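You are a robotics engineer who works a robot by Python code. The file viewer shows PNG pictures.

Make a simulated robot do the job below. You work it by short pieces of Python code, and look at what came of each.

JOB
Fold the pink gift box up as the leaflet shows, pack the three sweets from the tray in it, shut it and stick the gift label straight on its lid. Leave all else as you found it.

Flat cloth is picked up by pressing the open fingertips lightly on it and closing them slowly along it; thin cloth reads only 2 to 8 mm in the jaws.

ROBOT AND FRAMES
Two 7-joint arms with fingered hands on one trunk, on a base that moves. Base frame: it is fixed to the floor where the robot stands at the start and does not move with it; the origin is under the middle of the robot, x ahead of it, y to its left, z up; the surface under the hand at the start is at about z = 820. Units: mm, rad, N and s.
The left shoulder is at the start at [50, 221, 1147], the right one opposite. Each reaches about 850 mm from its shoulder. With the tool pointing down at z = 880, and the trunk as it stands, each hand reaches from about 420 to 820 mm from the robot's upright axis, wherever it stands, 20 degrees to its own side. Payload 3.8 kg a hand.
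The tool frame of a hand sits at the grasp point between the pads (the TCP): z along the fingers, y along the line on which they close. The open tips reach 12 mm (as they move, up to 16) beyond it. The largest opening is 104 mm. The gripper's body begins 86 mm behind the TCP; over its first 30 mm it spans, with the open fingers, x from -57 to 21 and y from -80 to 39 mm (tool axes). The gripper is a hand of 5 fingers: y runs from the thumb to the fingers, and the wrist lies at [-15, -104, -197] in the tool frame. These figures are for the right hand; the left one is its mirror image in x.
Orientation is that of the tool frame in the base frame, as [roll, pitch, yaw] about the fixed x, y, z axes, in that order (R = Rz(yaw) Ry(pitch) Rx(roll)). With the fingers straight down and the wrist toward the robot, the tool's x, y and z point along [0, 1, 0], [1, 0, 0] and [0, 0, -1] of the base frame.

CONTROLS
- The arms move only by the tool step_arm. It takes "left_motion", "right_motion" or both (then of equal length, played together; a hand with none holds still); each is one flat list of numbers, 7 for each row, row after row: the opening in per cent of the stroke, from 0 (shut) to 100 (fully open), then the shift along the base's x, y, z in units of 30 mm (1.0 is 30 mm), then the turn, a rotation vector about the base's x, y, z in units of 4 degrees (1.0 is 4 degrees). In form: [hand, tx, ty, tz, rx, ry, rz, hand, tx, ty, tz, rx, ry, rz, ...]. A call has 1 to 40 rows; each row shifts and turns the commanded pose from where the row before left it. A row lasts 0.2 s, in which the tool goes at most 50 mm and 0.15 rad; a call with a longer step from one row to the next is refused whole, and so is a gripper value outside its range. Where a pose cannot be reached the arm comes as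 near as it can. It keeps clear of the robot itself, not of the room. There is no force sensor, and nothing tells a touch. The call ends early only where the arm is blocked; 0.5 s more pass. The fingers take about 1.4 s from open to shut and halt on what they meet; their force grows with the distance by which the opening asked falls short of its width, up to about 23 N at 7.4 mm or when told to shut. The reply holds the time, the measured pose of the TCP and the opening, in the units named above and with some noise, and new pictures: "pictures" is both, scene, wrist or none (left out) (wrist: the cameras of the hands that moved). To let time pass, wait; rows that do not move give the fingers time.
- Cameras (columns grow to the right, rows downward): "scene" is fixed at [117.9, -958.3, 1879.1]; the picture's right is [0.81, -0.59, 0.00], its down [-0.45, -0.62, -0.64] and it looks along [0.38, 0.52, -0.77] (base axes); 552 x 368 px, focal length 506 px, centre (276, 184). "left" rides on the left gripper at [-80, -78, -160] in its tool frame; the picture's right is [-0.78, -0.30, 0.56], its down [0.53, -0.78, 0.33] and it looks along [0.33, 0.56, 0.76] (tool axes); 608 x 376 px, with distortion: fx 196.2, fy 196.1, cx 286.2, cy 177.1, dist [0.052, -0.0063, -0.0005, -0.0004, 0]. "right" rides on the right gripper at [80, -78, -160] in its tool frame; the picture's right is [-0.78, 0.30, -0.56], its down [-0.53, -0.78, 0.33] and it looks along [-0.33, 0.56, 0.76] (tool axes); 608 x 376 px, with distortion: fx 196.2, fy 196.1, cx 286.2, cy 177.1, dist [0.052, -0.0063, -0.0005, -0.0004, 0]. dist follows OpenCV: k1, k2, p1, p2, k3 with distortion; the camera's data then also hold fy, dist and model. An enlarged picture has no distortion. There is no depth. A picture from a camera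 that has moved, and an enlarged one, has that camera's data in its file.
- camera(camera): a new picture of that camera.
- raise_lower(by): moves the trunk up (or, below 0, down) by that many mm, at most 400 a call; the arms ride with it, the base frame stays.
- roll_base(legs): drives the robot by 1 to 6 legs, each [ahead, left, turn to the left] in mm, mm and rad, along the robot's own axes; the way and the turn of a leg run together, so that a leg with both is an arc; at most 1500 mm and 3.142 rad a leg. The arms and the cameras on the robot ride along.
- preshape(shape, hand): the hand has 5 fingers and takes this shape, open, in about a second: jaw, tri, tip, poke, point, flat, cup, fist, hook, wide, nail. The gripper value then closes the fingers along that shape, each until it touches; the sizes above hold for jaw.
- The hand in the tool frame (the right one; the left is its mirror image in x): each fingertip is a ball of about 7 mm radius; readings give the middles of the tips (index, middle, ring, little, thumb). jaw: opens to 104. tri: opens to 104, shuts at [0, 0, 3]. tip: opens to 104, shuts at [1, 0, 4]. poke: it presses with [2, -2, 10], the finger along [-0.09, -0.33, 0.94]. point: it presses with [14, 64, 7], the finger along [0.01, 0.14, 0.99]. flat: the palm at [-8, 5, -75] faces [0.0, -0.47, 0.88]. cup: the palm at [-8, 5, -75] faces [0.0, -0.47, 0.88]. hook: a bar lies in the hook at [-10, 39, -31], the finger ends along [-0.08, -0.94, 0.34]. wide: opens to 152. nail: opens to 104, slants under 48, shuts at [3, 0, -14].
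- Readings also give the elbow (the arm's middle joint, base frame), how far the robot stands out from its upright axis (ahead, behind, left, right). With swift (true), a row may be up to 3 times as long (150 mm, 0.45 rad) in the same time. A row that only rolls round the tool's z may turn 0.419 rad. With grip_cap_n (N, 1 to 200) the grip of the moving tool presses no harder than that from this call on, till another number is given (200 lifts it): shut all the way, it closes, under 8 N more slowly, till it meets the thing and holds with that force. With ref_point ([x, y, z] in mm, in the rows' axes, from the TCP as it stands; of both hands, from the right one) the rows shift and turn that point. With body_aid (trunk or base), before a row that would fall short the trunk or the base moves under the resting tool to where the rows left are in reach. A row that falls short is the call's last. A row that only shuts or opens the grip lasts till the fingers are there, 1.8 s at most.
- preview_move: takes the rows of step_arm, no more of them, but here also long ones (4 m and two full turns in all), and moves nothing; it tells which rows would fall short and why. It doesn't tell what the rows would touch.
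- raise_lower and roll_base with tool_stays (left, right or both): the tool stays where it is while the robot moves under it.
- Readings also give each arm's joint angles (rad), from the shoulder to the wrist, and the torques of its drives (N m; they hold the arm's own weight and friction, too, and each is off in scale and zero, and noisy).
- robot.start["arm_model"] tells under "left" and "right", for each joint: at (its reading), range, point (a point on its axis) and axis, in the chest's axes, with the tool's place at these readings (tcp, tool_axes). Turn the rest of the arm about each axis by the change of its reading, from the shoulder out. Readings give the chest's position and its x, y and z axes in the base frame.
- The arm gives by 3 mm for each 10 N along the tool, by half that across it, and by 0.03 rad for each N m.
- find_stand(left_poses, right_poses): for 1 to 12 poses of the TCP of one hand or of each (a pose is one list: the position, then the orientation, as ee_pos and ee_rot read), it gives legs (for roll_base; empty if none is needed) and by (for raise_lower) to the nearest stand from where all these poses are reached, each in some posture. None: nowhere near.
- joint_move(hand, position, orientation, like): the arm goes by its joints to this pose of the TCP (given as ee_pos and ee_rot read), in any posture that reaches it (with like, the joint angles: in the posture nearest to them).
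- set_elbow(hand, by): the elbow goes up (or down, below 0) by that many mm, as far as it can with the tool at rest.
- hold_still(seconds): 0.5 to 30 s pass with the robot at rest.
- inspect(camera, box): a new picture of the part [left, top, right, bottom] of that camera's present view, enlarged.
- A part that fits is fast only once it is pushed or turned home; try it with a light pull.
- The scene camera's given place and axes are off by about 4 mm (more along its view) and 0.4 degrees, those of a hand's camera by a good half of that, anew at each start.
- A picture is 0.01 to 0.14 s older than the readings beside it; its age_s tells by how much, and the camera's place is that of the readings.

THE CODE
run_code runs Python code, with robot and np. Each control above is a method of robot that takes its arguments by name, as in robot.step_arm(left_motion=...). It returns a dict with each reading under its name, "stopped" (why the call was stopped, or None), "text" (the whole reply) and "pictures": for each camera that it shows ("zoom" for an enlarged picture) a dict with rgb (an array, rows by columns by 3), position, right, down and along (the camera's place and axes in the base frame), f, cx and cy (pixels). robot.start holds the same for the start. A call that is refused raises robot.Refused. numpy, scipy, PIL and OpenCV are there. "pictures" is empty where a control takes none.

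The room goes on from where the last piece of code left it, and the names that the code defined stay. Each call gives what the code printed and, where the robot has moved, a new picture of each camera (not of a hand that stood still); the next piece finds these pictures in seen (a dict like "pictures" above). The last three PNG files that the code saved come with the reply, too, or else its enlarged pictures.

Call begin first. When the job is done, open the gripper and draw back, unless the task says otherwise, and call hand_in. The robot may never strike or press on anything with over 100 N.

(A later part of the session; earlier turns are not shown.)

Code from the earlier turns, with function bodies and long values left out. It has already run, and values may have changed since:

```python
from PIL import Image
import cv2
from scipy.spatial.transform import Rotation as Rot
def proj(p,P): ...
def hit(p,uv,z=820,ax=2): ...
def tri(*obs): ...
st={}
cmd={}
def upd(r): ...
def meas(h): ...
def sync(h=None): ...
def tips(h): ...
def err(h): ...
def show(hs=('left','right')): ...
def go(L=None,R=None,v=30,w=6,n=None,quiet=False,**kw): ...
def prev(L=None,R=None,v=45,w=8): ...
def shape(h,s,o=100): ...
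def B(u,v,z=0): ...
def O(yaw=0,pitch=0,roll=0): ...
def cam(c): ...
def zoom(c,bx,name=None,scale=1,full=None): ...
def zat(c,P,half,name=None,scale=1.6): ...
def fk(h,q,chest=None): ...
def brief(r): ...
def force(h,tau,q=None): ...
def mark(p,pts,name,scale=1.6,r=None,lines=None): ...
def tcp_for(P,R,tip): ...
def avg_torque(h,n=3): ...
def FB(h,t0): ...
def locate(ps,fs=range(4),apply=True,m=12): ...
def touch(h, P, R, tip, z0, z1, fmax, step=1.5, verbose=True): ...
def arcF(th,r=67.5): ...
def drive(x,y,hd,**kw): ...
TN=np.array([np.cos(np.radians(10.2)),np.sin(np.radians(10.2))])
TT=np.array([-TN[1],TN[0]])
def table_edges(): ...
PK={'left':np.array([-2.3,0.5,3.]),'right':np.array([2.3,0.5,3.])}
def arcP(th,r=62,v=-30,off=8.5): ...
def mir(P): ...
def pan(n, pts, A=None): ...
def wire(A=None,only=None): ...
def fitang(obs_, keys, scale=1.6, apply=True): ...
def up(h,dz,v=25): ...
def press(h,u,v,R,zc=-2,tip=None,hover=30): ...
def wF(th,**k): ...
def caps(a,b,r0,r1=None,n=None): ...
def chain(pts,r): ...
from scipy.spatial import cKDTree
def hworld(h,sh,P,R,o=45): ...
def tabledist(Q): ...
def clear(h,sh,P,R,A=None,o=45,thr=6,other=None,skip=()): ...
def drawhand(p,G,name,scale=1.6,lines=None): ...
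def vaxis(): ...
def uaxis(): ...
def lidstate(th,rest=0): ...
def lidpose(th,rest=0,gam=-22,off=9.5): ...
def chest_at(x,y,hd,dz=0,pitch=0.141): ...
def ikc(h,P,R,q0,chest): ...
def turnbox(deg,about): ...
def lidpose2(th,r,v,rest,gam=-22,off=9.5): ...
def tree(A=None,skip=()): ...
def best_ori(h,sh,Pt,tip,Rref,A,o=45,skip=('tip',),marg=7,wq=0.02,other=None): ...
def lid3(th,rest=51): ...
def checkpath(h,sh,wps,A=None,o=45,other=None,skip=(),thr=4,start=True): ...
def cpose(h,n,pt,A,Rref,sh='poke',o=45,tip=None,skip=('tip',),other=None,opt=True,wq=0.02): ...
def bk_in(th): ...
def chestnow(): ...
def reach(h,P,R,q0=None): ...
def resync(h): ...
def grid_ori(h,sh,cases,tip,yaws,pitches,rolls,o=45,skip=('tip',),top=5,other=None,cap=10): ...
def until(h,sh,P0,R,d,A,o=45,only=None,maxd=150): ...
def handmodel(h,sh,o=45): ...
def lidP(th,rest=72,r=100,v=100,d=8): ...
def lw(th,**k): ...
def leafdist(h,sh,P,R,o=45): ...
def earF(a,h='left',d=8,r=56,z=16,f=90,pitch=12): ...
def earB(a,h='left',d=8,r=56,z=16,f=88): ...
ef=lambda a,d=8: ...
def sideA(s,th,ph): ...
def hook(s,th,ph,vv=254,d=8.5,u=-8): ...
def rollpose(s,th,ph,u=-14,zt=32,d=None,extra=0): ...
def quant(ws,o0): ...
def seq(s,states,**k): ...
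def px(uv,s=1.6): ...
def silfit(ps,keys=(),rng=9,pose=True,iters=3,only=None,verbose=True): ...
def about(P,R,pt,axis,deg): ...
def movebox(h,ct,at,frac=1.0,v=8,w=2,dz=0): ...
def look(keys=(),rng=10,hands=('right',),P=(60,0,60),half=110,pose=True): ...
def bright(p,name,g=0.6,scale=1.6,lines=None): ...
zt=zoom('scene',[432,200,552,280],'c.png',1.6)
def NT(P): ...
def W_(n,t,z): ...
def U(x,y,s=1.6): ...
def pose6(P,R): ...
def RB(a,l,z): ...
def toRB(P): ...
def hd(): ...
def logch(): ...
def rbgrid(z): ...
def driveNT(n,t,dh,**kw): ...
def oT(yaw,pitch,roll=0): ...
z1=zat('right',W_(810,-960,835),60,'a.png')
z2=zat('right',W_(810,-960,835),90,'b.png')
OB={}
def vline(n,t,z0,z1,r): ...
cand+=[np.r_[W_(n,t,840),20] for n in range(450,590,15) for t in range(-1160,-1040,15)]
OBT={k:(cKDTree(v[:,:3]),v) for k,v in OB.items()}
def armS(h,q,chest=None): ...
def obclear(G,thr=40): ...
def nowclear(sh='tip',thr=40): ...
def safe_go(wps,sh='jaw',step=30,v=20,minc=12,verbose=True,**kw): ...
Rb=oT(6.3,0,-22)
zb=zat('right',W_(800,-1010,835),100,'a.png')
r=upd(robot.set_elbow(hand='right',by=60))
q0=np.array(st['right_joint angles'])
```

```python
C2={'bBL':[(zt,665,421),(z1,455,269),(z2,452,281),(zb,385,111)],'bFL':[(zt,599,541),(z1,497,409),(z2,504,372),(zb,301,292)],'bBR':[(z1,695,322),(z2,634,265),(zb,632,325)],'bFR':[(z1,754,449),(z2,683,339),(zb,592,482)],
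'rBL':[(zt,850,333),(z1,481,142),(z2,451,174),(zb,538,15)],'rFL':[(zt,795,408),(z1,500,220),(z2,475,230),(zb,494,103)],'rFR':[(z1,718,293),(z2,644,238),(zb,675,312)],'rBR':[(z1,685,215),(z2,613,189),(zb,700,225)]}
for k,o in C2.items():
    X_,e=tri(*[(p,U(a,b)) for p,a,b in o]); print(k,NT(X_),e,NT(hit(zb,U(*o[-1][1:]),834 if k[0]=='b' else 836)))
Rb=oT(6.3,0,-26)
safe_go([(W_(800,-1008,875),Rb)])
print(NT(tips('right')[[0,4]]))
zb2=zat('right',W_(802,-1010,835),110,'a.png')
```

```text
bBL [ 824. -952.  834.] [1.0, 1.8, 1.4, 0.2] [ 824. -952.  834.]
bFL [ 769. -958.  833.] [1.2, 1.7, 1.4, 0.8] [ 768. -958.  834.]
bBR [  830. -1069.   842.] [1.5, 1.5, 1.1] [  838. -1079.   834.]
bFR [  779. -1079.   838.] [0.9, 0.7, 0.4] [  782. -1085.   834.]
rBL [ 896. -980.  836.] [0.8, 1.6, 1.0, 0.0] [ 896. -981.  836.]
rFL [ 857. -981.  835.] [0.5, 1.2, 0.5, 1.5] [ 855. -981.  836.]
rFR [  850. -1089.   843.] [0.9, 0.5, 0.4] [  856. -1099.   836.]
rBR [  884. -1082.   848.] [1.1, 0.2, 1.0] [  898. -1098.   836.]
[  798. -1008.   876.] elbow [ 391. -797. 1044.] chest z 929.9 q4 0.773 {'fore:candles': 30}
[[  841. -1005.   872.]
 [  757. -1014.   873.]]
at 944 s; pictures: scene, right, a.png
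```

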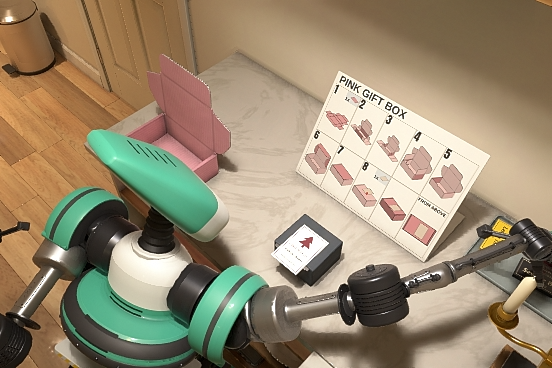

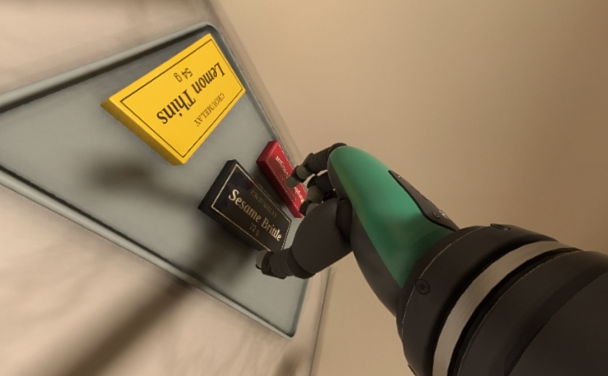

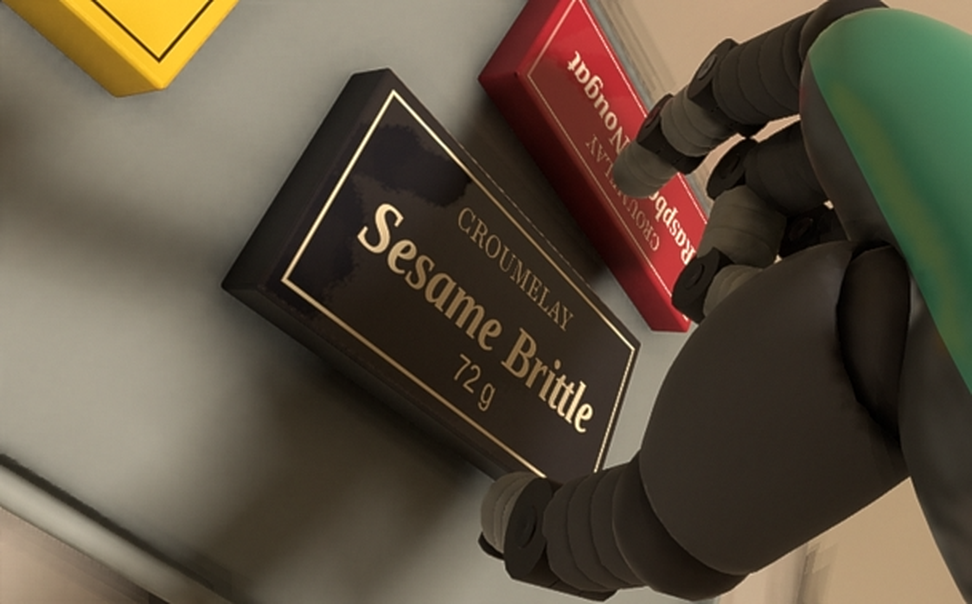

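```python
TM=np.array([-0.5,0,3.8])
def tipsat(n,t,z,R): return tcp_for(W_(n,t,z),R,TM)
def descend(h,posf,R,zs,ftol=4.0):
    go(**{h[0].upper():[(posf(zs[0]),R)]},v=10,quiet=True); t0=avg_torque(h,2); e0=err(h)[0][2]
    for z in zs[1:]:
        go(**{h[0].upper():[(posf(z),R)]},v=5,quiet=True); F=FB(h,t0)
        print(z,'F',F,'err',err(h)[0],'tips z',tips(h)[[0,4],2].round(1))
        if F[2]>ftol: break
    return z
safe_go([(tipsat(802.5,-1012,850,Rb),Rb)])
print(NT(tips('right')[[0,4]]))
descend('right',lambda z: tipsat(802.5,-1012,z,Rb),Rb,[840,835,833,831,829.5,828])
print(NT(tips('right')[[0,4]]),nowclear('jaw'))
zb3=zat('right',W_(802,-1010,835),110,'a.png')
```

```text
[  801. -1009.   852.] elbow [ 392. -807. 1038.] chest z 929.8 q4 0.798 {'fore:candles': 28}
[[  844. -1006.   848.]
 [  759. -1015.   850.]]
835 F [-0.35 -0.26  0.61] err [-0.53  0.57 -1.6 ] tips z [833.  834.1]
833 F [ 0.79 -0.24  1.21] err [-1.03 -0.03 -1.  ] tips z [831.7 832.6]
831 F [-0.26  0.3   3.2 ] err [-1.23 -0.23  1.  ] tips z [831.7 832.8]
829.5 F [-1.84  1.25  5.29] err [-1.13  0.17  2.7 ] tips z [831.9 833.5]
[[  844. -1007.   832.]
 [  759. -1017.   833.]] {'fore:candles': 27}
at 949 s; pictures: scene, right, a.png
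```

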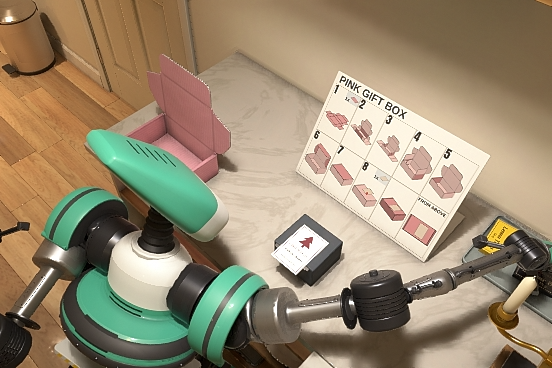

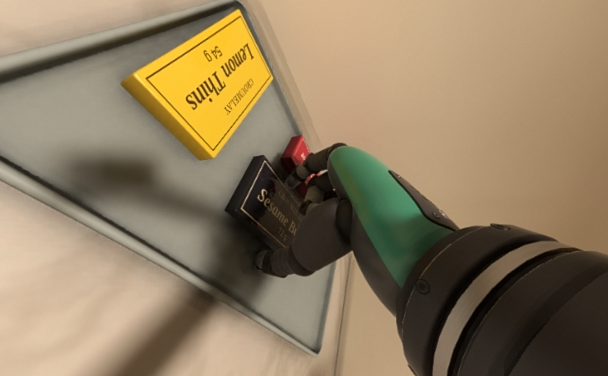

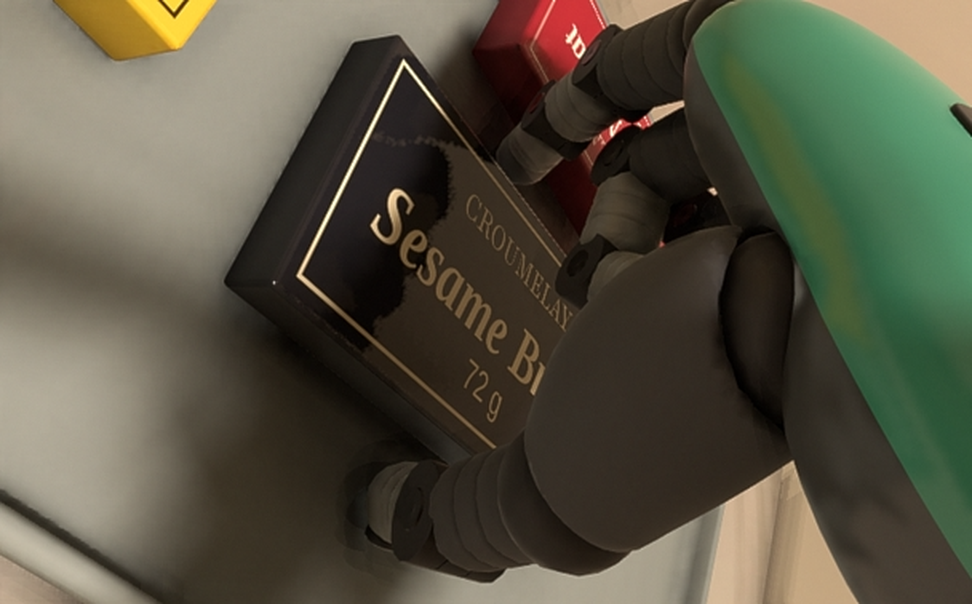

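```python
go(R=[(tipsat(802.5,-1012,832.3,Rb),Rb)],quiet=True)
go(R=[(None,None,0)],quiet=True,grip_cap_n=12); upd(robot.hold_still(seconds=0.5))
print(st['right_gripper_width'],st['right_fingertips'][0],st['right_fingertips'][4])
up('right',12,v=5); up('right',25,v=8)
print(st['right_gripper_width'],st['right_fingertips'][0],st['right_fingertips'][4],nowclear('jaw'))
zb4=zat('right',W_(802,-1010,865),130,'a.png')
```

```text
51.6 [-0.2, 33.9, 4.3] [-0.6, -34.3, 2.6]
51.6 [-0.2, 33.9, 4.3] [-0.6, -34.3, 2.6] {'fore:candles': 29}
at 953 s; pictures: scene, right, a.png
```

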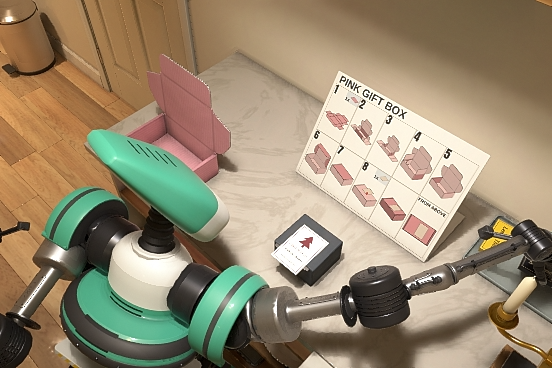

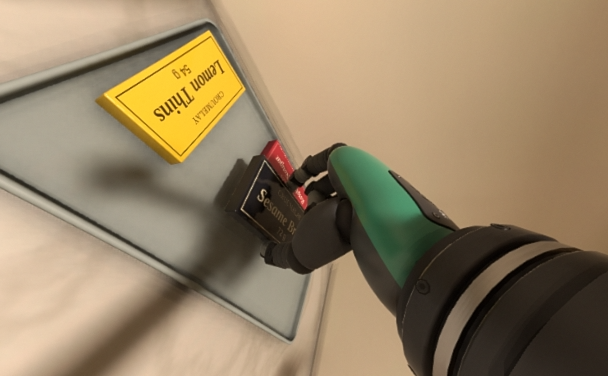

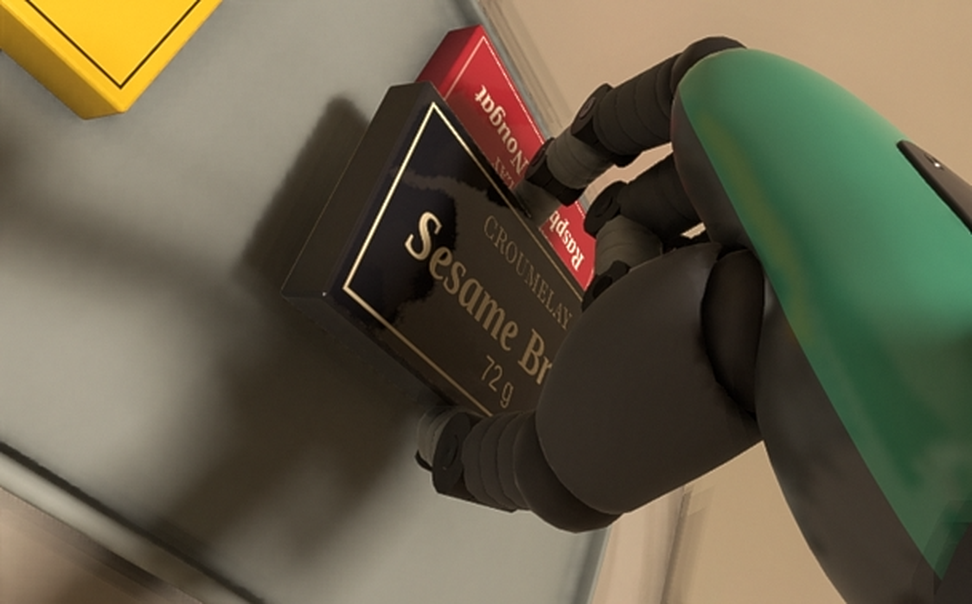

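```python
def retract():
    R=cmd['right'][1]
    ok=safe_go([(W_(745,-960,890),R),(W_(660,-880,915),R),(W_(580,-800,950),R)],v=15)
    print('w',st['right_gripper_width']); return ok
def trunk_to(left,stays='right'):
    by=-(left-st['trunk travel left (down, up)'][0])
    r=upd(robot.raise_lower(by=float(by),**({'tool_stays':stays} if stays else {}))); print('trunk',r['stopped'],st['trunk travel left (down, up)'],'elbow',NT(st['right_elbow']))
    upd(robot.hold_still(seconds=0.5))
    for h in cmd:
        if stays not in (h,'both'): sync(h)
if retract():
    trunk_to(-225)
    print(nowclear('jaw'),toRB(st['right_ee_pos']),st['right_joint angles'])
```

```text
[ 743. -960.  889.] elbow [ 317. -809. 1099.] chest z 929.4 q4 1.3 {}
[ 658. -879.  914.] elbow [ 217. -832. 1097.] chest z 929.7 q4 1.803 {}
[ 580. -800.  949.] elbow [ 161. -846. 1069.] chest z 930.7 q4 2.117 {}
w 51.7
trunk None [-225.0, 231.0] elbow [ 196. -903. 1213.]
{} [ 446. -486.  949.] [0.592, 1.843, -0.604, 2.142, 0.932, -1.026, 0.674]
at 967 s; pictures: scene, right, left
```

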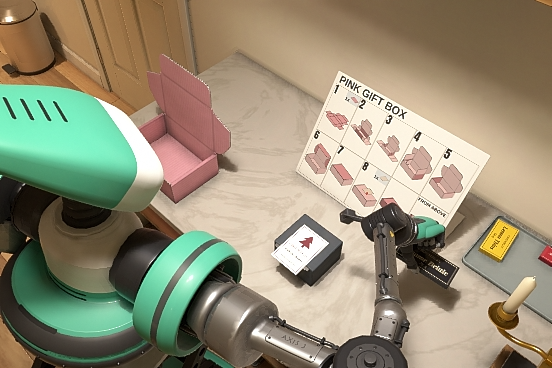

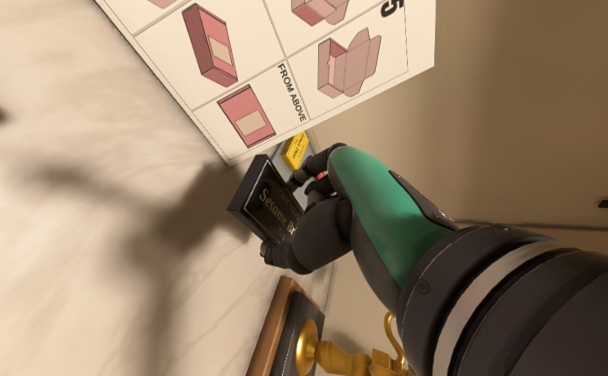

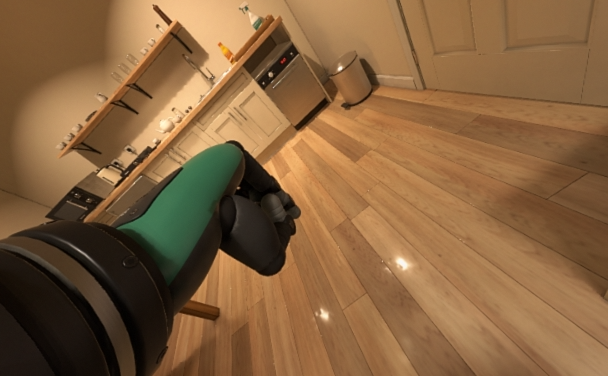

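```python
up('right',15)
driveNT(-100,-385,12); driveNT(-100,20,12)
print('w',st['right_gripper_width'],NT(st['right_ee_pos']))
ps=look(keys=['Bk','Lid'],hands=('right',))
Rp=O(0,0,-26)
def tipsB(u,v,z,R): return tcp_for(B(u,v,z),R,TM)
wp=[(tipsB(-25,-150,135,Rp),Rp),(tipsB(-10,4,125,Rp),Rp),(tipsB(-4,4,60,Rp),Rp),(tipsB(-4,4,13,Rp),Rp)]
checkpath('right','jaw',wp,o=66,thr=8); prev(R=wp)
```

```text
['clock: 969.7', 'trunk travel left (down, up): [-222.0, 234.0]', 'robot x, y, heading: [-31.3, -396.5, 0.389]', 'chest position: [-20.8, -392.0, 1149.2]']
at [-101. -385.] 12.1 stopped None
['clock: 973.1', 'trunk travel left (down, up): [-222.0, 234.0]', 'robot x, y, heading: [-100.3, -2.6, 0.392]', 'chest position: [-91.3, 5.2, 1149.8]']
at [-99.  15.] 12.3 stopped None
w 52.1 [ 438. -367.  965.]
fit n 217 med 0.7 shift [-0.   0.2] turn 0.06 {'Bk': 82.3, 'Lid': 4.6} [440.88 -23.8 ] 9.37
cN 118.7 cT 249.9
path right {(3, 'tip:base'): -1.0, (3, 'tip:table'): 0.0, (3, 'ttip:base'): 1.0, (3, 'ttip:table'): 3.0}
every row is in reach
right fingertips at the last pose, as now bent (base frame): [[469.0, -13.0, 829.0], [430.0, 1.0, 889.0], [430.0, -11.0, 903.0], [431.0, -20.0, 913.0], [403.0, -23.0, 830.0]]
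at 974 s; pictures: scene, right, left, a.png, b.png
```

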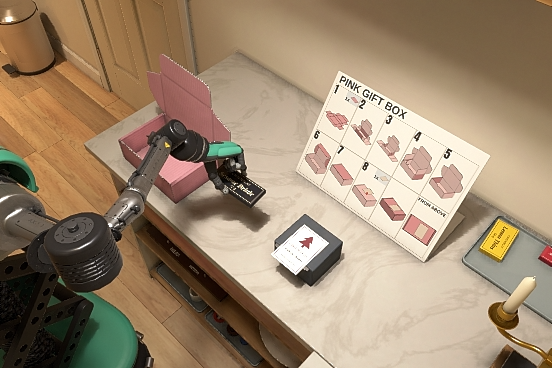

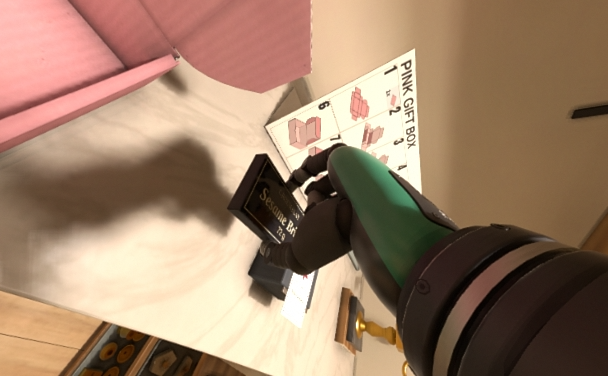

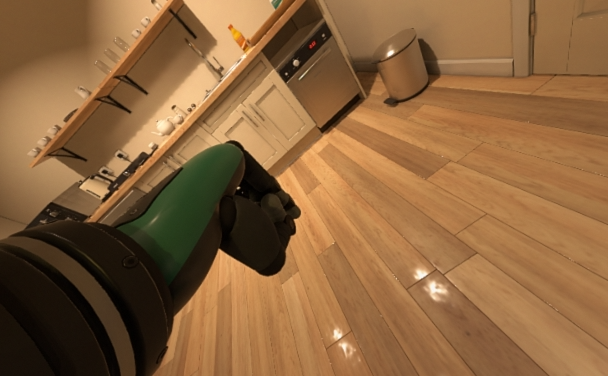

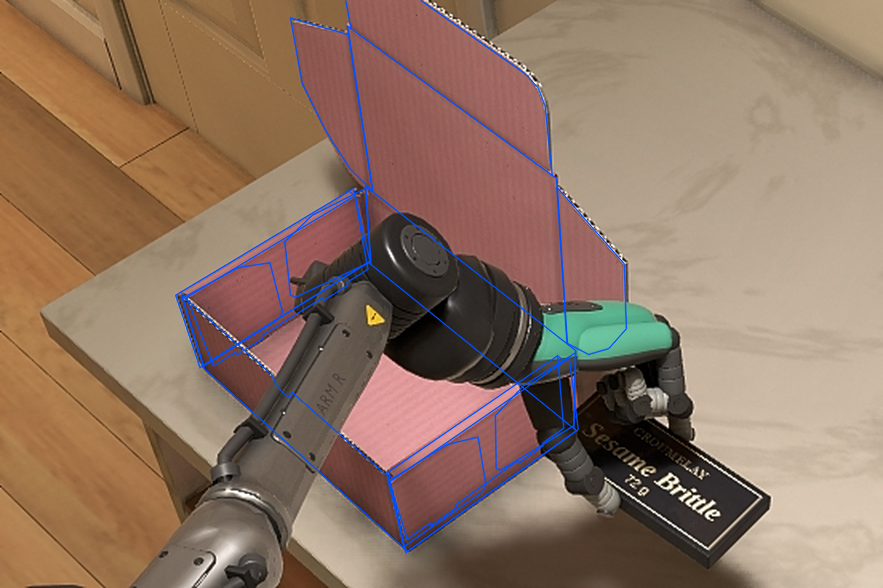

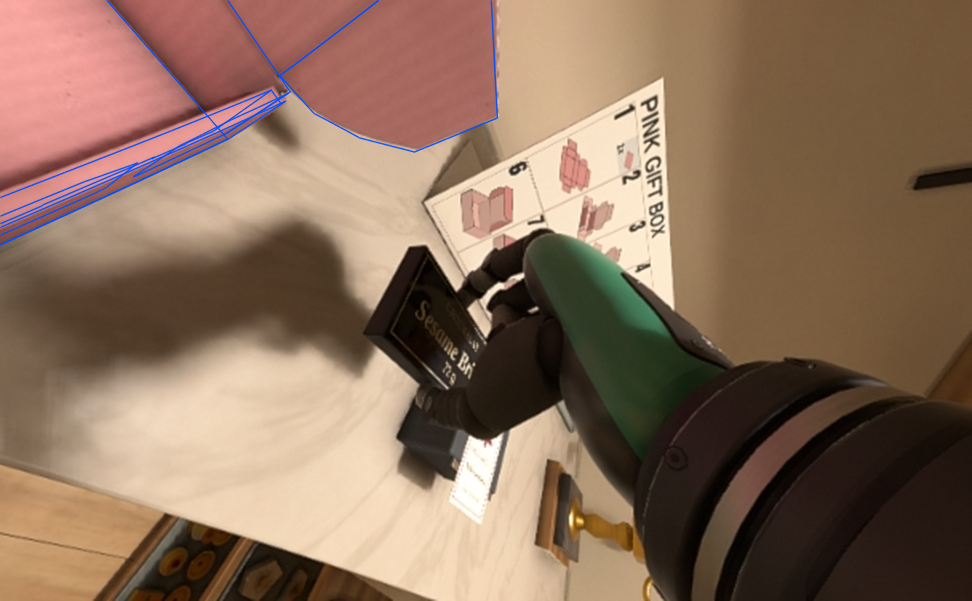

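```python
for u in (2,8,14): print(u,clear('right','jaw',tipsB(u,4,10,Rp),Rp,o=66,thr=9,skip=('tip','ttip')))
UP=4
go(R=[wp[0],(tipsB(-4,4,125,Rp),Rp),(tipsB(UP,4,70,Rp),Rp),(tipsB(UP,4,24,Rp),Rp)],v=18,quiet=True)
descend('right',lambda z: tipsB(UP,4,z,Rp),Rp,[20,16,14,12.5,11],ftol=2.5)
go(R=[(None,None,66)],quiet=True); upd(robot.hold_still(seconds=0.5))
go(R=[(tipsB(UP,4,40,Rp),Rp),(tipsB(-10,4,125,Rp),Rp)],v=15,quiet=True)
go(R=[(tipsB(-25,-150,140,Rp),Rp),(tipsB(-20,-270,150,Rp),Rp)],quiet=True)
ps=look(keys=['Bk'],hands=('right',))
```

```text
2 []
8 []
14 []
16 F [-0.01 -0.58 -0.03] err [ 0.57  0.71 -0.1 ] tips z [832.9 833.9]
14 F [-0.98 -0.74  3.18] err [1.37 1.01 1.  ] tips z [832.1 833. ]
fit n 227 med 0.46 shift [-0. -0.] turn -0.09 {'Bk': 82.5} [441.04 -25.17] 9.31
cN 118.6 cT 251.3
at 988 s; pictures: scene, right, a.png, b.png
```

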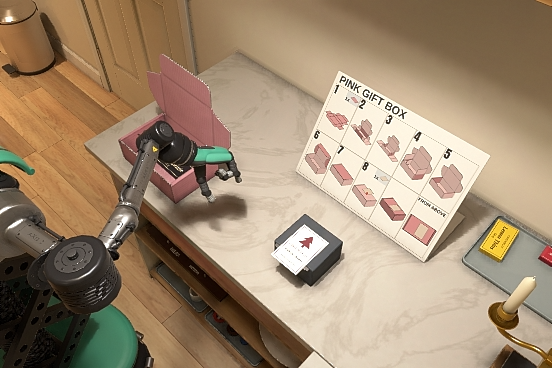

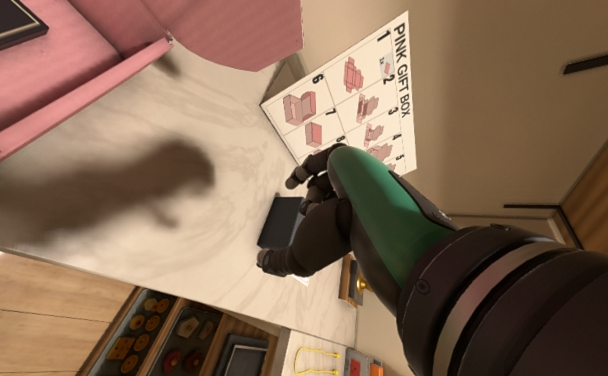

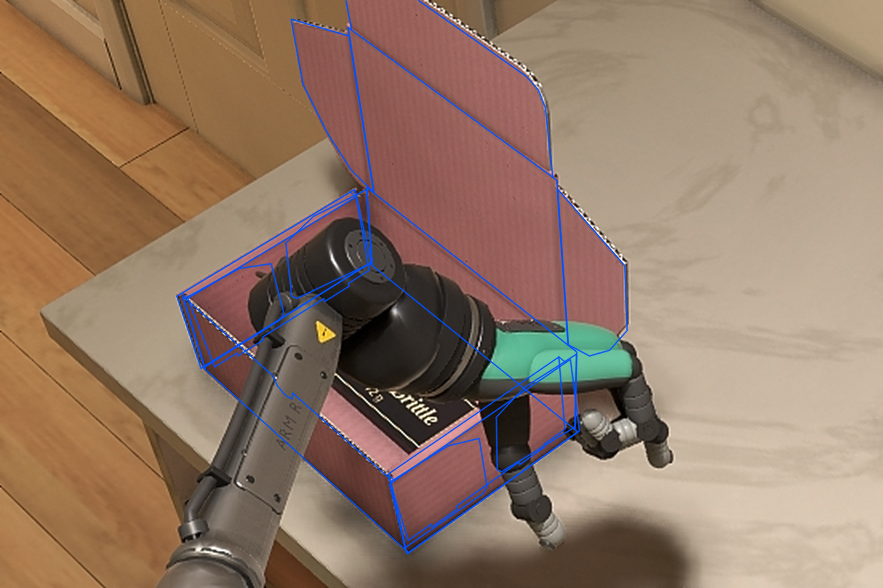

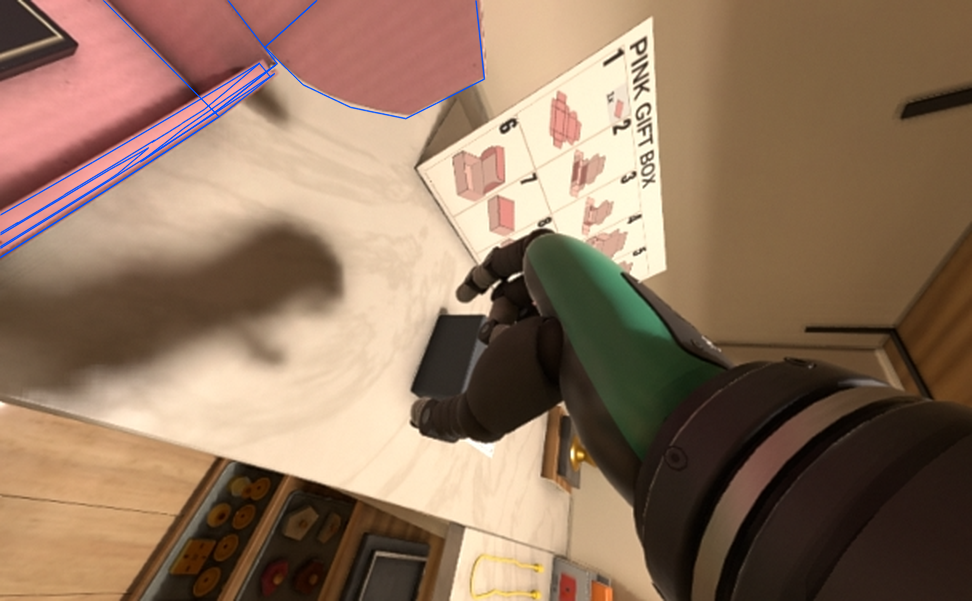

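```python
def tocorner():
    go(R=[(W_(438+(NT(RB(0,0,0))[0]+99),-367+(NT(RB(0,0,0))[1]-15),968),oT(6,0,-26))],quiet=True)
    driveNT(-100,-405,12); driveNT(42,-418,12)
    print(NT(st['right_ee_pos']),nowclear('jaw'))
    trunk_to(-32)
shape('right','poke',45)
tocorner()
print(nowclear('poke'),st['right_joint angles'])
q0=np.array(st['right_joint angles'])
for (n,t) in [(795,-891),(780,-935),(767,-978)]:
    for yaw,pit,roll in [(0,15,0),(0,30,0),(-10,20,0),(10,20,-10)]:
        R=oT(yaw,pit,roll); P=tcp_for(W_(n,t,845),R,PK['right'])
        q,e,pts=ikc('right',P,R,q0,chestnow()); G=hworld('right','poke',P,R); G.update(armS('right',q))
        print(n,t,yaw,pit,roll,round(e,1),NT(pts[3]),obclear(G))
```

```text
['clock: 999.5', 'trunk travel left (down, up): [-222.0, 234.0]', 'robot x, y, heading: [-29.3, -416.7, 0.387]', 'chest position: [-18.2, -413.4, 1148.8]']
at [-103. -405.] 12.0 stopped None
['clock: 1002.0', 'trunk travel left (down, up): [-222.0, 235.0]', 'robot x, y, heading: [119.5, -402.6, 0.383]', 'chest position: [129.4, -399.5, 1148.7]']
at [  46. -417.] 11.7 stopped None
[ 580. -803.  966.] {}
trunk None [-32.0, 425.0] elbow [ 234. -893.  975.]
{} [1.466, 1.852, -0.304, 2.066, 1.438, -1.653, 0.201]
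795 -891 0 15 0 0.0 [ 334. -876.  899.] {'wrist:candles': 36, 'upper:table': 29, 'fore:candles': 29, 'fore:table': 29}
795 -891 0 30 0 0.0 [ 276. -892.  944.] {'wrist:candles': 26, 'fore:candles': 26}
795 -891 -10 20 0 0.0 [ 307. -886.  922.] {'cam:leaflet': 29}
795 -891 10 20 -10 0.0 [ 310. -885.  919.] {'wrist:candles': 22, 'fore:candles': 23}
780 -935 0 15 0 0.0 [ 322. -881.  910.] {'wrist:candles': -2, 'upper:table': 39, 'fore:candles': -3, 'fore:table': 40}
780 -935 0 30 0 0.0 [ 266. -894.  944.] {'wrist:candles': -15, 'fore:candles': -4}
780 -935 -10 20 0 0.0 [ 291. -890.  936.] {'wrist:candles': 13, 'fore:candles': 11}
780 -935 10 20 -10 0.0 [ 299. -888.  929.] {'wrist:candles': -17, 'fore:candles': -9}
767 -978 0 15 0 0.0 [ 322. -881.  910.] {'wrist:candles': -21, 'upper:table': 39, 'fore:candles': -31}
767 -978 0 30 0 0.0 [ 264. -895.  940.] {'wrist:candles': -46, 'fore:candles': -28}
767 -978 -10 20 0 0.0 [ 284. -891.  940.] {'wrist:candles': -27, 'fore:candles': -21}
767 -978 10 20 -10 0.0 [ 298. -888.  929.] {'wrist:candles': -31, 'fore:candles': -38}
at 1006 s; pictures: scene, right, left
```

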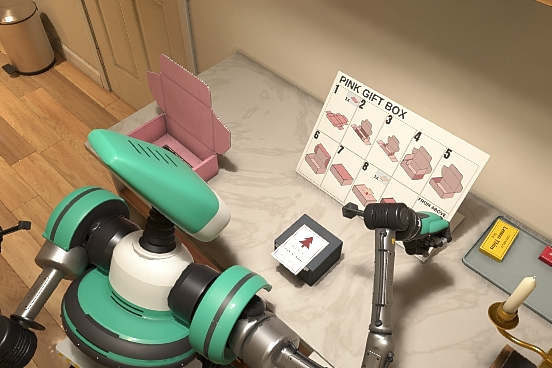

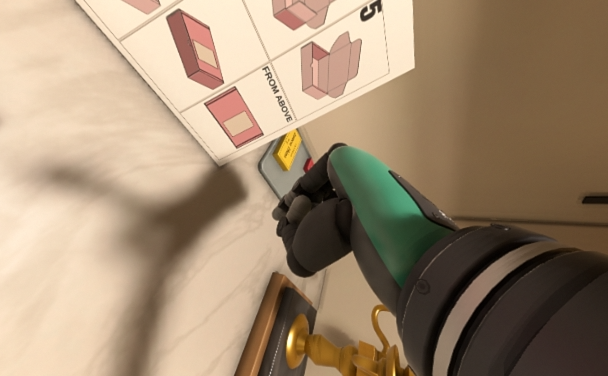

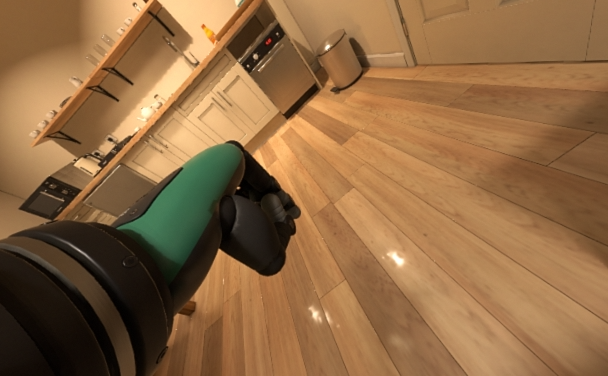

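```python
safe_go([(W_(660,-865,960),oT(-10,5,-15))],sh='poke')
r=upd(robot.set_elbow(hand='right',by=150)); print(NT(st['right_elbow']),st['right_joint angles'],nowclear('poke'))
q0=np.array(st['right_joint angles'])
def score(sh,P,R,q0,o=65):
    q,e,pts=ikc('right',P,R,q0,chestnow())
    if e>1 or q[3]<0.45: return -99,{},q
    G=hworld('right',sh,P,R,o); G.update(armS('right',q)); c=obclear(G,60); c={k:d for k,d in c.items() if not k.endswith('wall')}
    return min(list(c.values())+[60]),c,q
for (n,t) in [(795,-891),(785,-935),(775,-978)]:
    res=[]
    for yaw in (-35,-25,-15,-5):
        for pit in (5,15,25):
            for roll in (0,-12):
                R=oT(yaw,pit,roll); s_,c,q=score('poke',tcp_for(W_(n,t,845),R,PK['right']),R,q0); res.append((s_,yaw,pit,roll))
    print(n,t,sorted(res,reverse=True)[:6])
print('grasp')
for (n,t) in [(790,-950),(800,-975),(800,-1000)]:
    for yaw in (-60,-50,-40,-25,-10):
        out=[]
        for roll in (10,0,-10,-20):
            R=oT(yaw,0,roll); out.append(score('jaw',tipsat(n,t,832,R),R,q0)[0])
        print(n,t,yaw,out)
```

```text
[ 661. -863.  960.] elbow [ 321. -884.  918.] chest z 929.4 q4 1.728 {}
[ 310. -884.  933.] [1.323, 1.534, -0.157, 1.733, 1.108, -1.7, 0.253] {}
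795 -891 [(32, -5, 25, 0), (29, -5, 25, -12), (24, -15, 25, 0), (15, -5, 15, -12), (10, -15, 25, -12), (10, -15, 15, 0)]
785 -935 [(29, -5, 15, -12), (24, -15, 25, 0), (22, -5, 25, -12), (20, -15, 25, -12), (16, -25, 25, 0), (15, -25, 15, 0)]
775 -978 [(24, -35, 25, 0), (24, -35, 15, 0), (22, -25, 25, -12), (22, -25, 15, -12), (19, -5, 5, -12), (18, -15, 5, -12)]
grasp
790 -950 -60 [9, 24, 6, -99]
790 -950 -50 [10, 20, 14, -12]
790 -950 -40 [12, 18, 1, -12]
790 -950 -25 [17, 19, 7, 2]
790 -950 -10 [32, 25, 16, -9]
800 -975 -60 [21, 29, -99, -99]
800 -975 -50 [21, 34, 24, -99]
800 -975 -40 [24, 33, 27, 13]
800 -975 -25 [37, 35, 32, 10]
800 -975 -10 [-99, 40, 33, 16]
800 -1000 -60 [32, 29, -99, -99]
800 -1000 -50 [33, 33, -99, -99]
800 -1000 -40 [39, 37, 30, 22]
800 -1000 -25 [-99, 39, 36, 33]
800 -1000 -10 [-99, -99, 39, 32]
at 1012 s; pictures: scene, right
```

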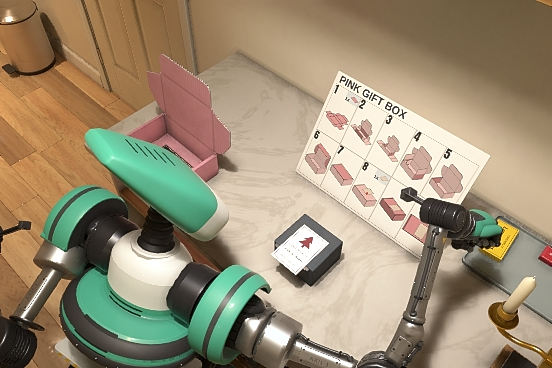

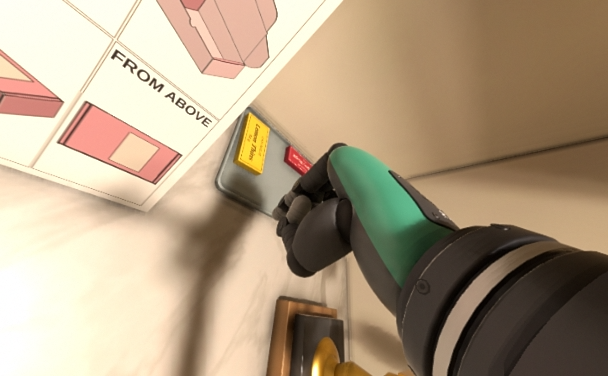

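```python
brief(r)
safe_go([(W_(690,-875,940),oT(-10,22,-8))],sh='poke')
r=upd(robot.set_elbow(hand='right',by=120)); brief(r); print(NT(st['right_elbow']),st['right_joint angles'],nowclear('poke'))
```

```text
['clock: 1011.9', 'right hand out of reach, approached as far as the arm can: row 1', 'trunk travel left (down, up): [-32.0, 425.0]', 'robot x, y, heading: [119.1, -402.6, 0.383]', 'chest position: [207.6, -366.9, 937.0]']
[ 691. -875.  940.] elbow [ 215. -892.  988.] chest z 935.5 q4 1.862 {}
['clock: 1015.7', 'trunk travel left (down, up): [-37.0, 420.0]', 'robot x, y, heading: [119.1, -402.6, 0.383]', 'chest position: [208.1, -366.2, 936.0]']
[ 195. -834. 1103.] [0.949, 2.367, -0.562, 1.862, 1.705, -0.51, 0.478] {}
at 1016 s; pictures: scene, right
```

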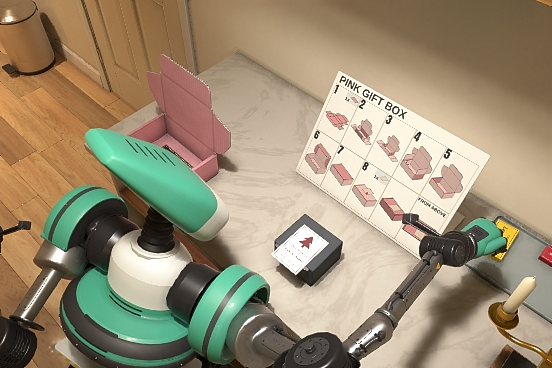

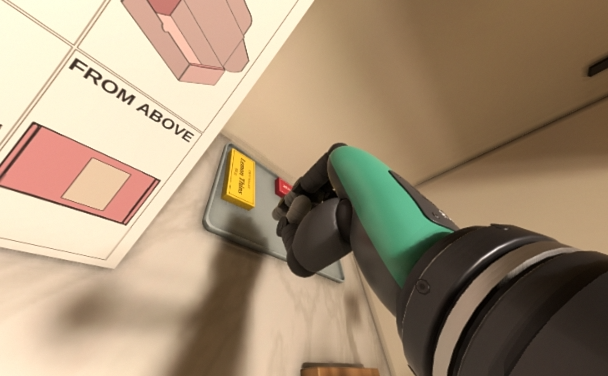

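```python
def pk(n,t,z,R): return tcp_for(W_(n,t,z),R,PK['right'])
Ra=oT(-6,24,-2); Rm=oT(-8,16,-12); Re=oT(-12,10,-22)
q0=np.array(st['right_joint angles'])
for p,R in [((795,-891),Ra),((790,-940),Rm),((785,-990),Re)]: print(score('poke',pk(*p,846,R),R,q0)[:2])
ok=safe_go([(pk(770,-888,885,Ra),Ra),(pk(795,-891,862,Ra),Ra)],sh='poke')
print(NT(tips('right')))
zc=descend('right',lambda z: pk(795,-891,z,Ra),Ra,[854,850,848,846.5,845,843.5],ftol=2.5)
zy=zat('right',W_(820,-900,835),130,'a.png')
```

```text
(30, {'wrist:candles': 47, 'cam:leaflet': 37, 'fore:candles': 30})
(22, {'wrist:candles': 48, 'cam:leaflet': 29, 'fore:candles': 22})
(30, {'cam:leaflet': 31, 'fore:candles': 30})
[ 767. -891.  888.] elbow [ 265. -865. 1047.] chest z 936.4 q4 1.6 {'wrist:candles': 37, 'fore:candles': 29}
[ 793. -894.  866.] elbow [ 291. -868. 1029.] chest z 937.0 q4 1.51 {'fore:candles': 27}
[[ 795. -892.  864.]
 [ 770. -898.  908.]
 [ 762. -914.  915.]
 [ 757. -924.  919.]
 [ 775. -884.  902.]]
850 F [-1.87  0.28  0.62] err [ 0.99 -0.24  1.38] tips z [851.3 889.8]
848 F [-3.76  0.48  1.01] err [0.49 0.86 1.48] tips z [849.4 887.9]
846.5 F [ 1.99  0.55 -0.41] err [-0.01  0.76 -0.02] tips z [846.4 884.9]
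845 F [-1.04  0.53  1.1 ] err [-0.61  1.76  0.98] tips z [845.9 884.4]
843.5 F [-0.69 -0.32  2.1 ] err [-0.61  1.76  2.38] tips z [845.8 884.3]
at 1025 s; pictures: scene, right, a.png
```

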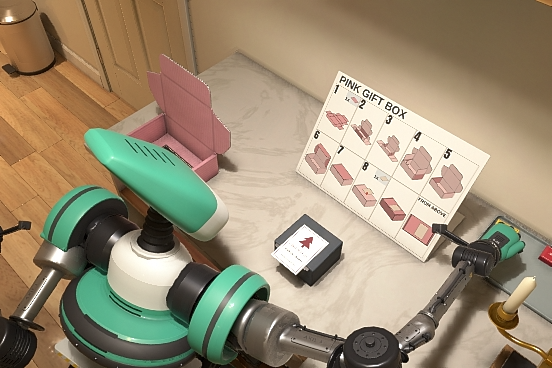

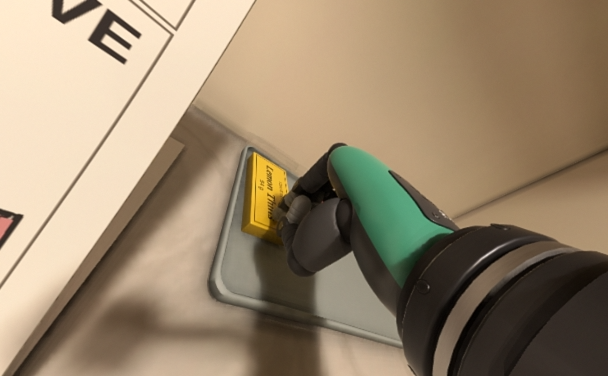

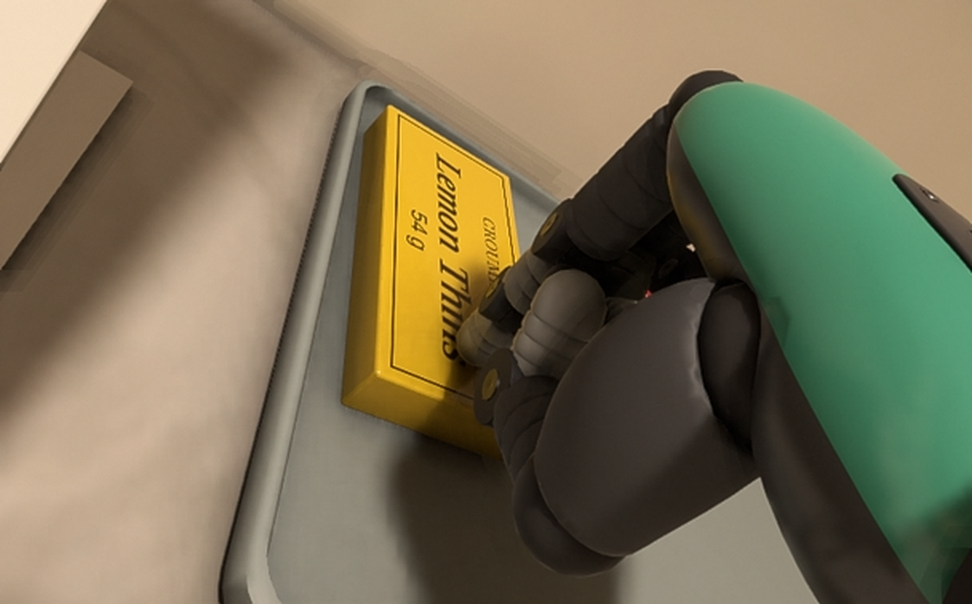

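```python
tray0=zoom('scene',[432,200,552,280])
safe_go([(pk(785,-938,843.8,Rm),Rm)],sh='poke',v=6,step=25)
print(err('right')[0],NT(tips('right')[0]))
zy=zat('right',W_(810,-920,835),150,'a.png')
t1=zoom('scene',[432,200,552,280],'b.png',1.6)
```

```text
[ 782. -939.  848.] elbow [ 306. -859. 1035.] chest z 930.5 q4 1.398 {'cam:leaflet': 32, 'fore:candles': 20}
[-1.36 -0.01  0.74] [ 783. -938.  844.]
at 1027 s; pictures: scene, right, a.png, b.png
```

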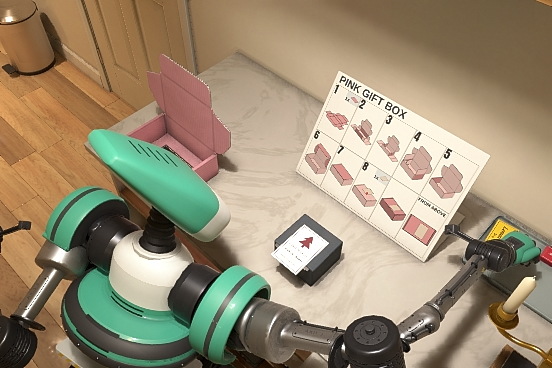

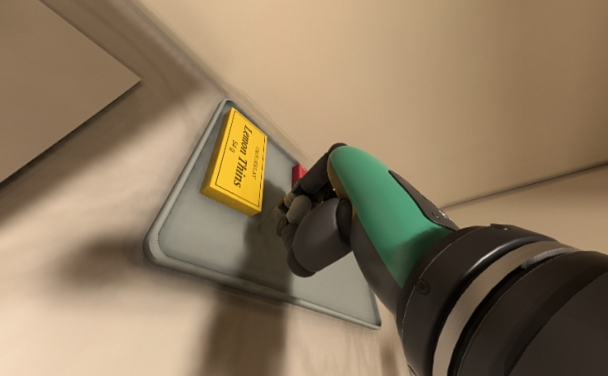

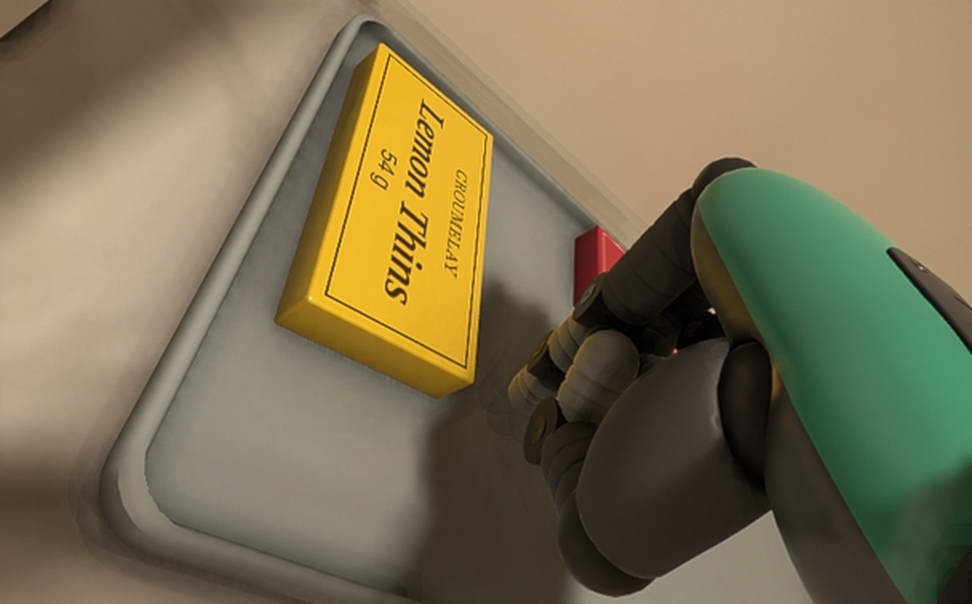

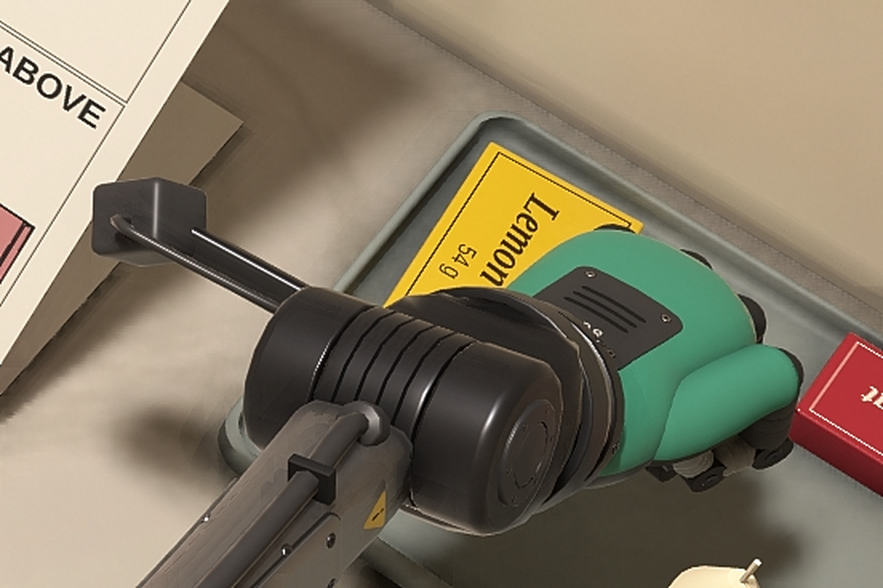

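```python
def orthoT(p,nr,tr,z,name,s=4):
    N_,T_=np.meshgrid(np.arange(nr[1],nr[0],-1/s),np.arange(tr[1],tr[0],-1/s),indexing='ij')
    P=np.stack([N_*TN[0]+T_*TT[0],N_*TN[1]+T_*TT[1],np.full(N_.shape,z,float)],-1).reshape(-1,3)
    uv=proj(p,P).astype(np.float32).reshape(*N_.shape,2); im=cv2.remap(p['rgb'],uv[...,0],uv[...,1],cv2.INTER_CUBIC)
    for n in range(int(np.ceil(nr[0]/20)*20),nr[1],20):
        y=int((nr[1]-n)*s); cv2.line(im,(0,y),(im.shape[1],y),(0,90,255),1); cv2.putText(im,str(n),(2,y-2),0,0.4,(0,0,255),1)
    for t in range(int(np.ceil(tr[0]/20)*20),tr[1],20):
        x=int((tr[1]-t)*s); cv2.line(im,(x,0),(x,im.shape[0]),(0,90,255),1); cv2.putText(im,str(t),(x+2,12),0,0.4,(0,0,255),1)
    Image.fromarray(im).save(name)
orthoT(zy,(700,930),(-980,-810),830,'a.png',3.5); orthoT(zt,(700,930),(-980,-810),830,'b.png',3.5)
```

```text
at 1027 s; pictures: a.png, b.png
```

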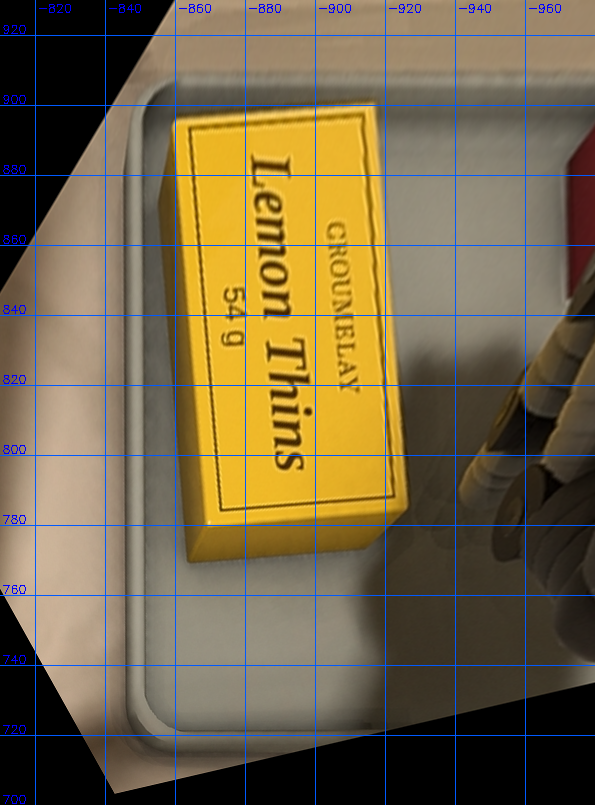

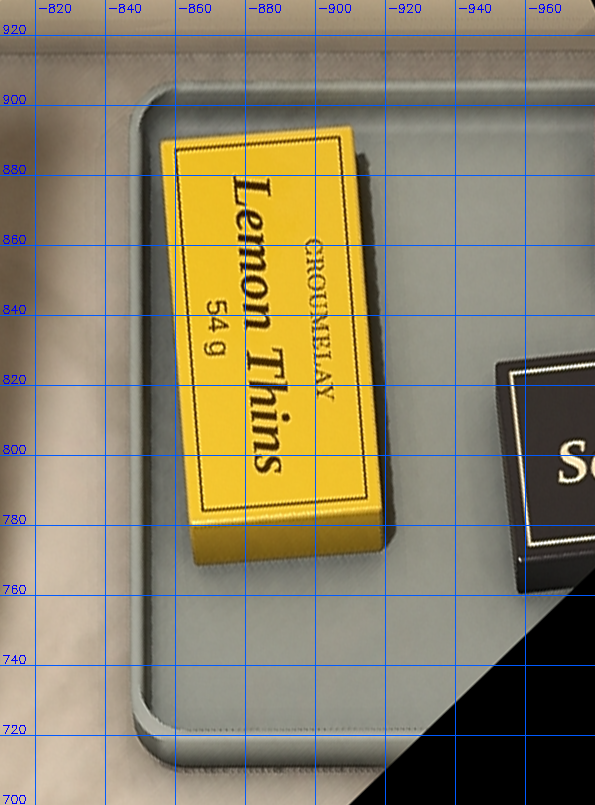

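```python
q0=np.array(st['right_joint angles'])
def bestpk(n,t,z=840,yaws=(-25,-15,-5,5,15),pits=(15,25,33),rolls=(8,0,-10),k=5):
    res=[]
    for yaw in yaws:
        for pit in pits:
            for roll in rolls:
                R=oT(yaw,pit,roll); s_,c,q=score('poke',pk(n,t,z,R),R,q0); res.append((s_,yaw,pit,roll))
    print(n,t,sorted(res,reverse=True)[:k])
for p in [(818,-853),(815,-890),(812,-925),(884,-899),(845,-940),(905,-1030)]: bestpk(*p)
```

```text
818 -853 [(34, 15, 33, -10), (34, 15, 25, -10), (34, 5, 33, 8), (32, 5, 33, 0), (29, 5, 25, 0)]
815 -890 [(30, -5, 33, 8), (29, 5, 33, -10), (27, 5, 25, -10), (23, -5, 33, 0), (23, -5, 25, 8)]
812 -925 [(28, -15, 33, 8), (26, -5, 33, -10), (22, -5, 25, -10), (17, -15, 25, 8), (16, -5, 33, 0)]
884 -899 [(38, 15, 25, 0), (32, 5, 25, 8), (28, 15, 25, -10), (26, 5, 33, 8), (21, 5, 33, 0)]
845 -940 [(24, -15, 33, 8), (23, -25, 15, 8), (21, -5, 33, -10), (19, -15, 15, 0), (17, -5, 25, -10)]
905 -1030 [(44, -25, 33, 0), (44, -25, 33, -10), (25, -25, 33, 8), (-99, 15, 33, 8), (-99, 15, 33, 0)]
at 1027 s; pictures: none, as the robot has not moved
```

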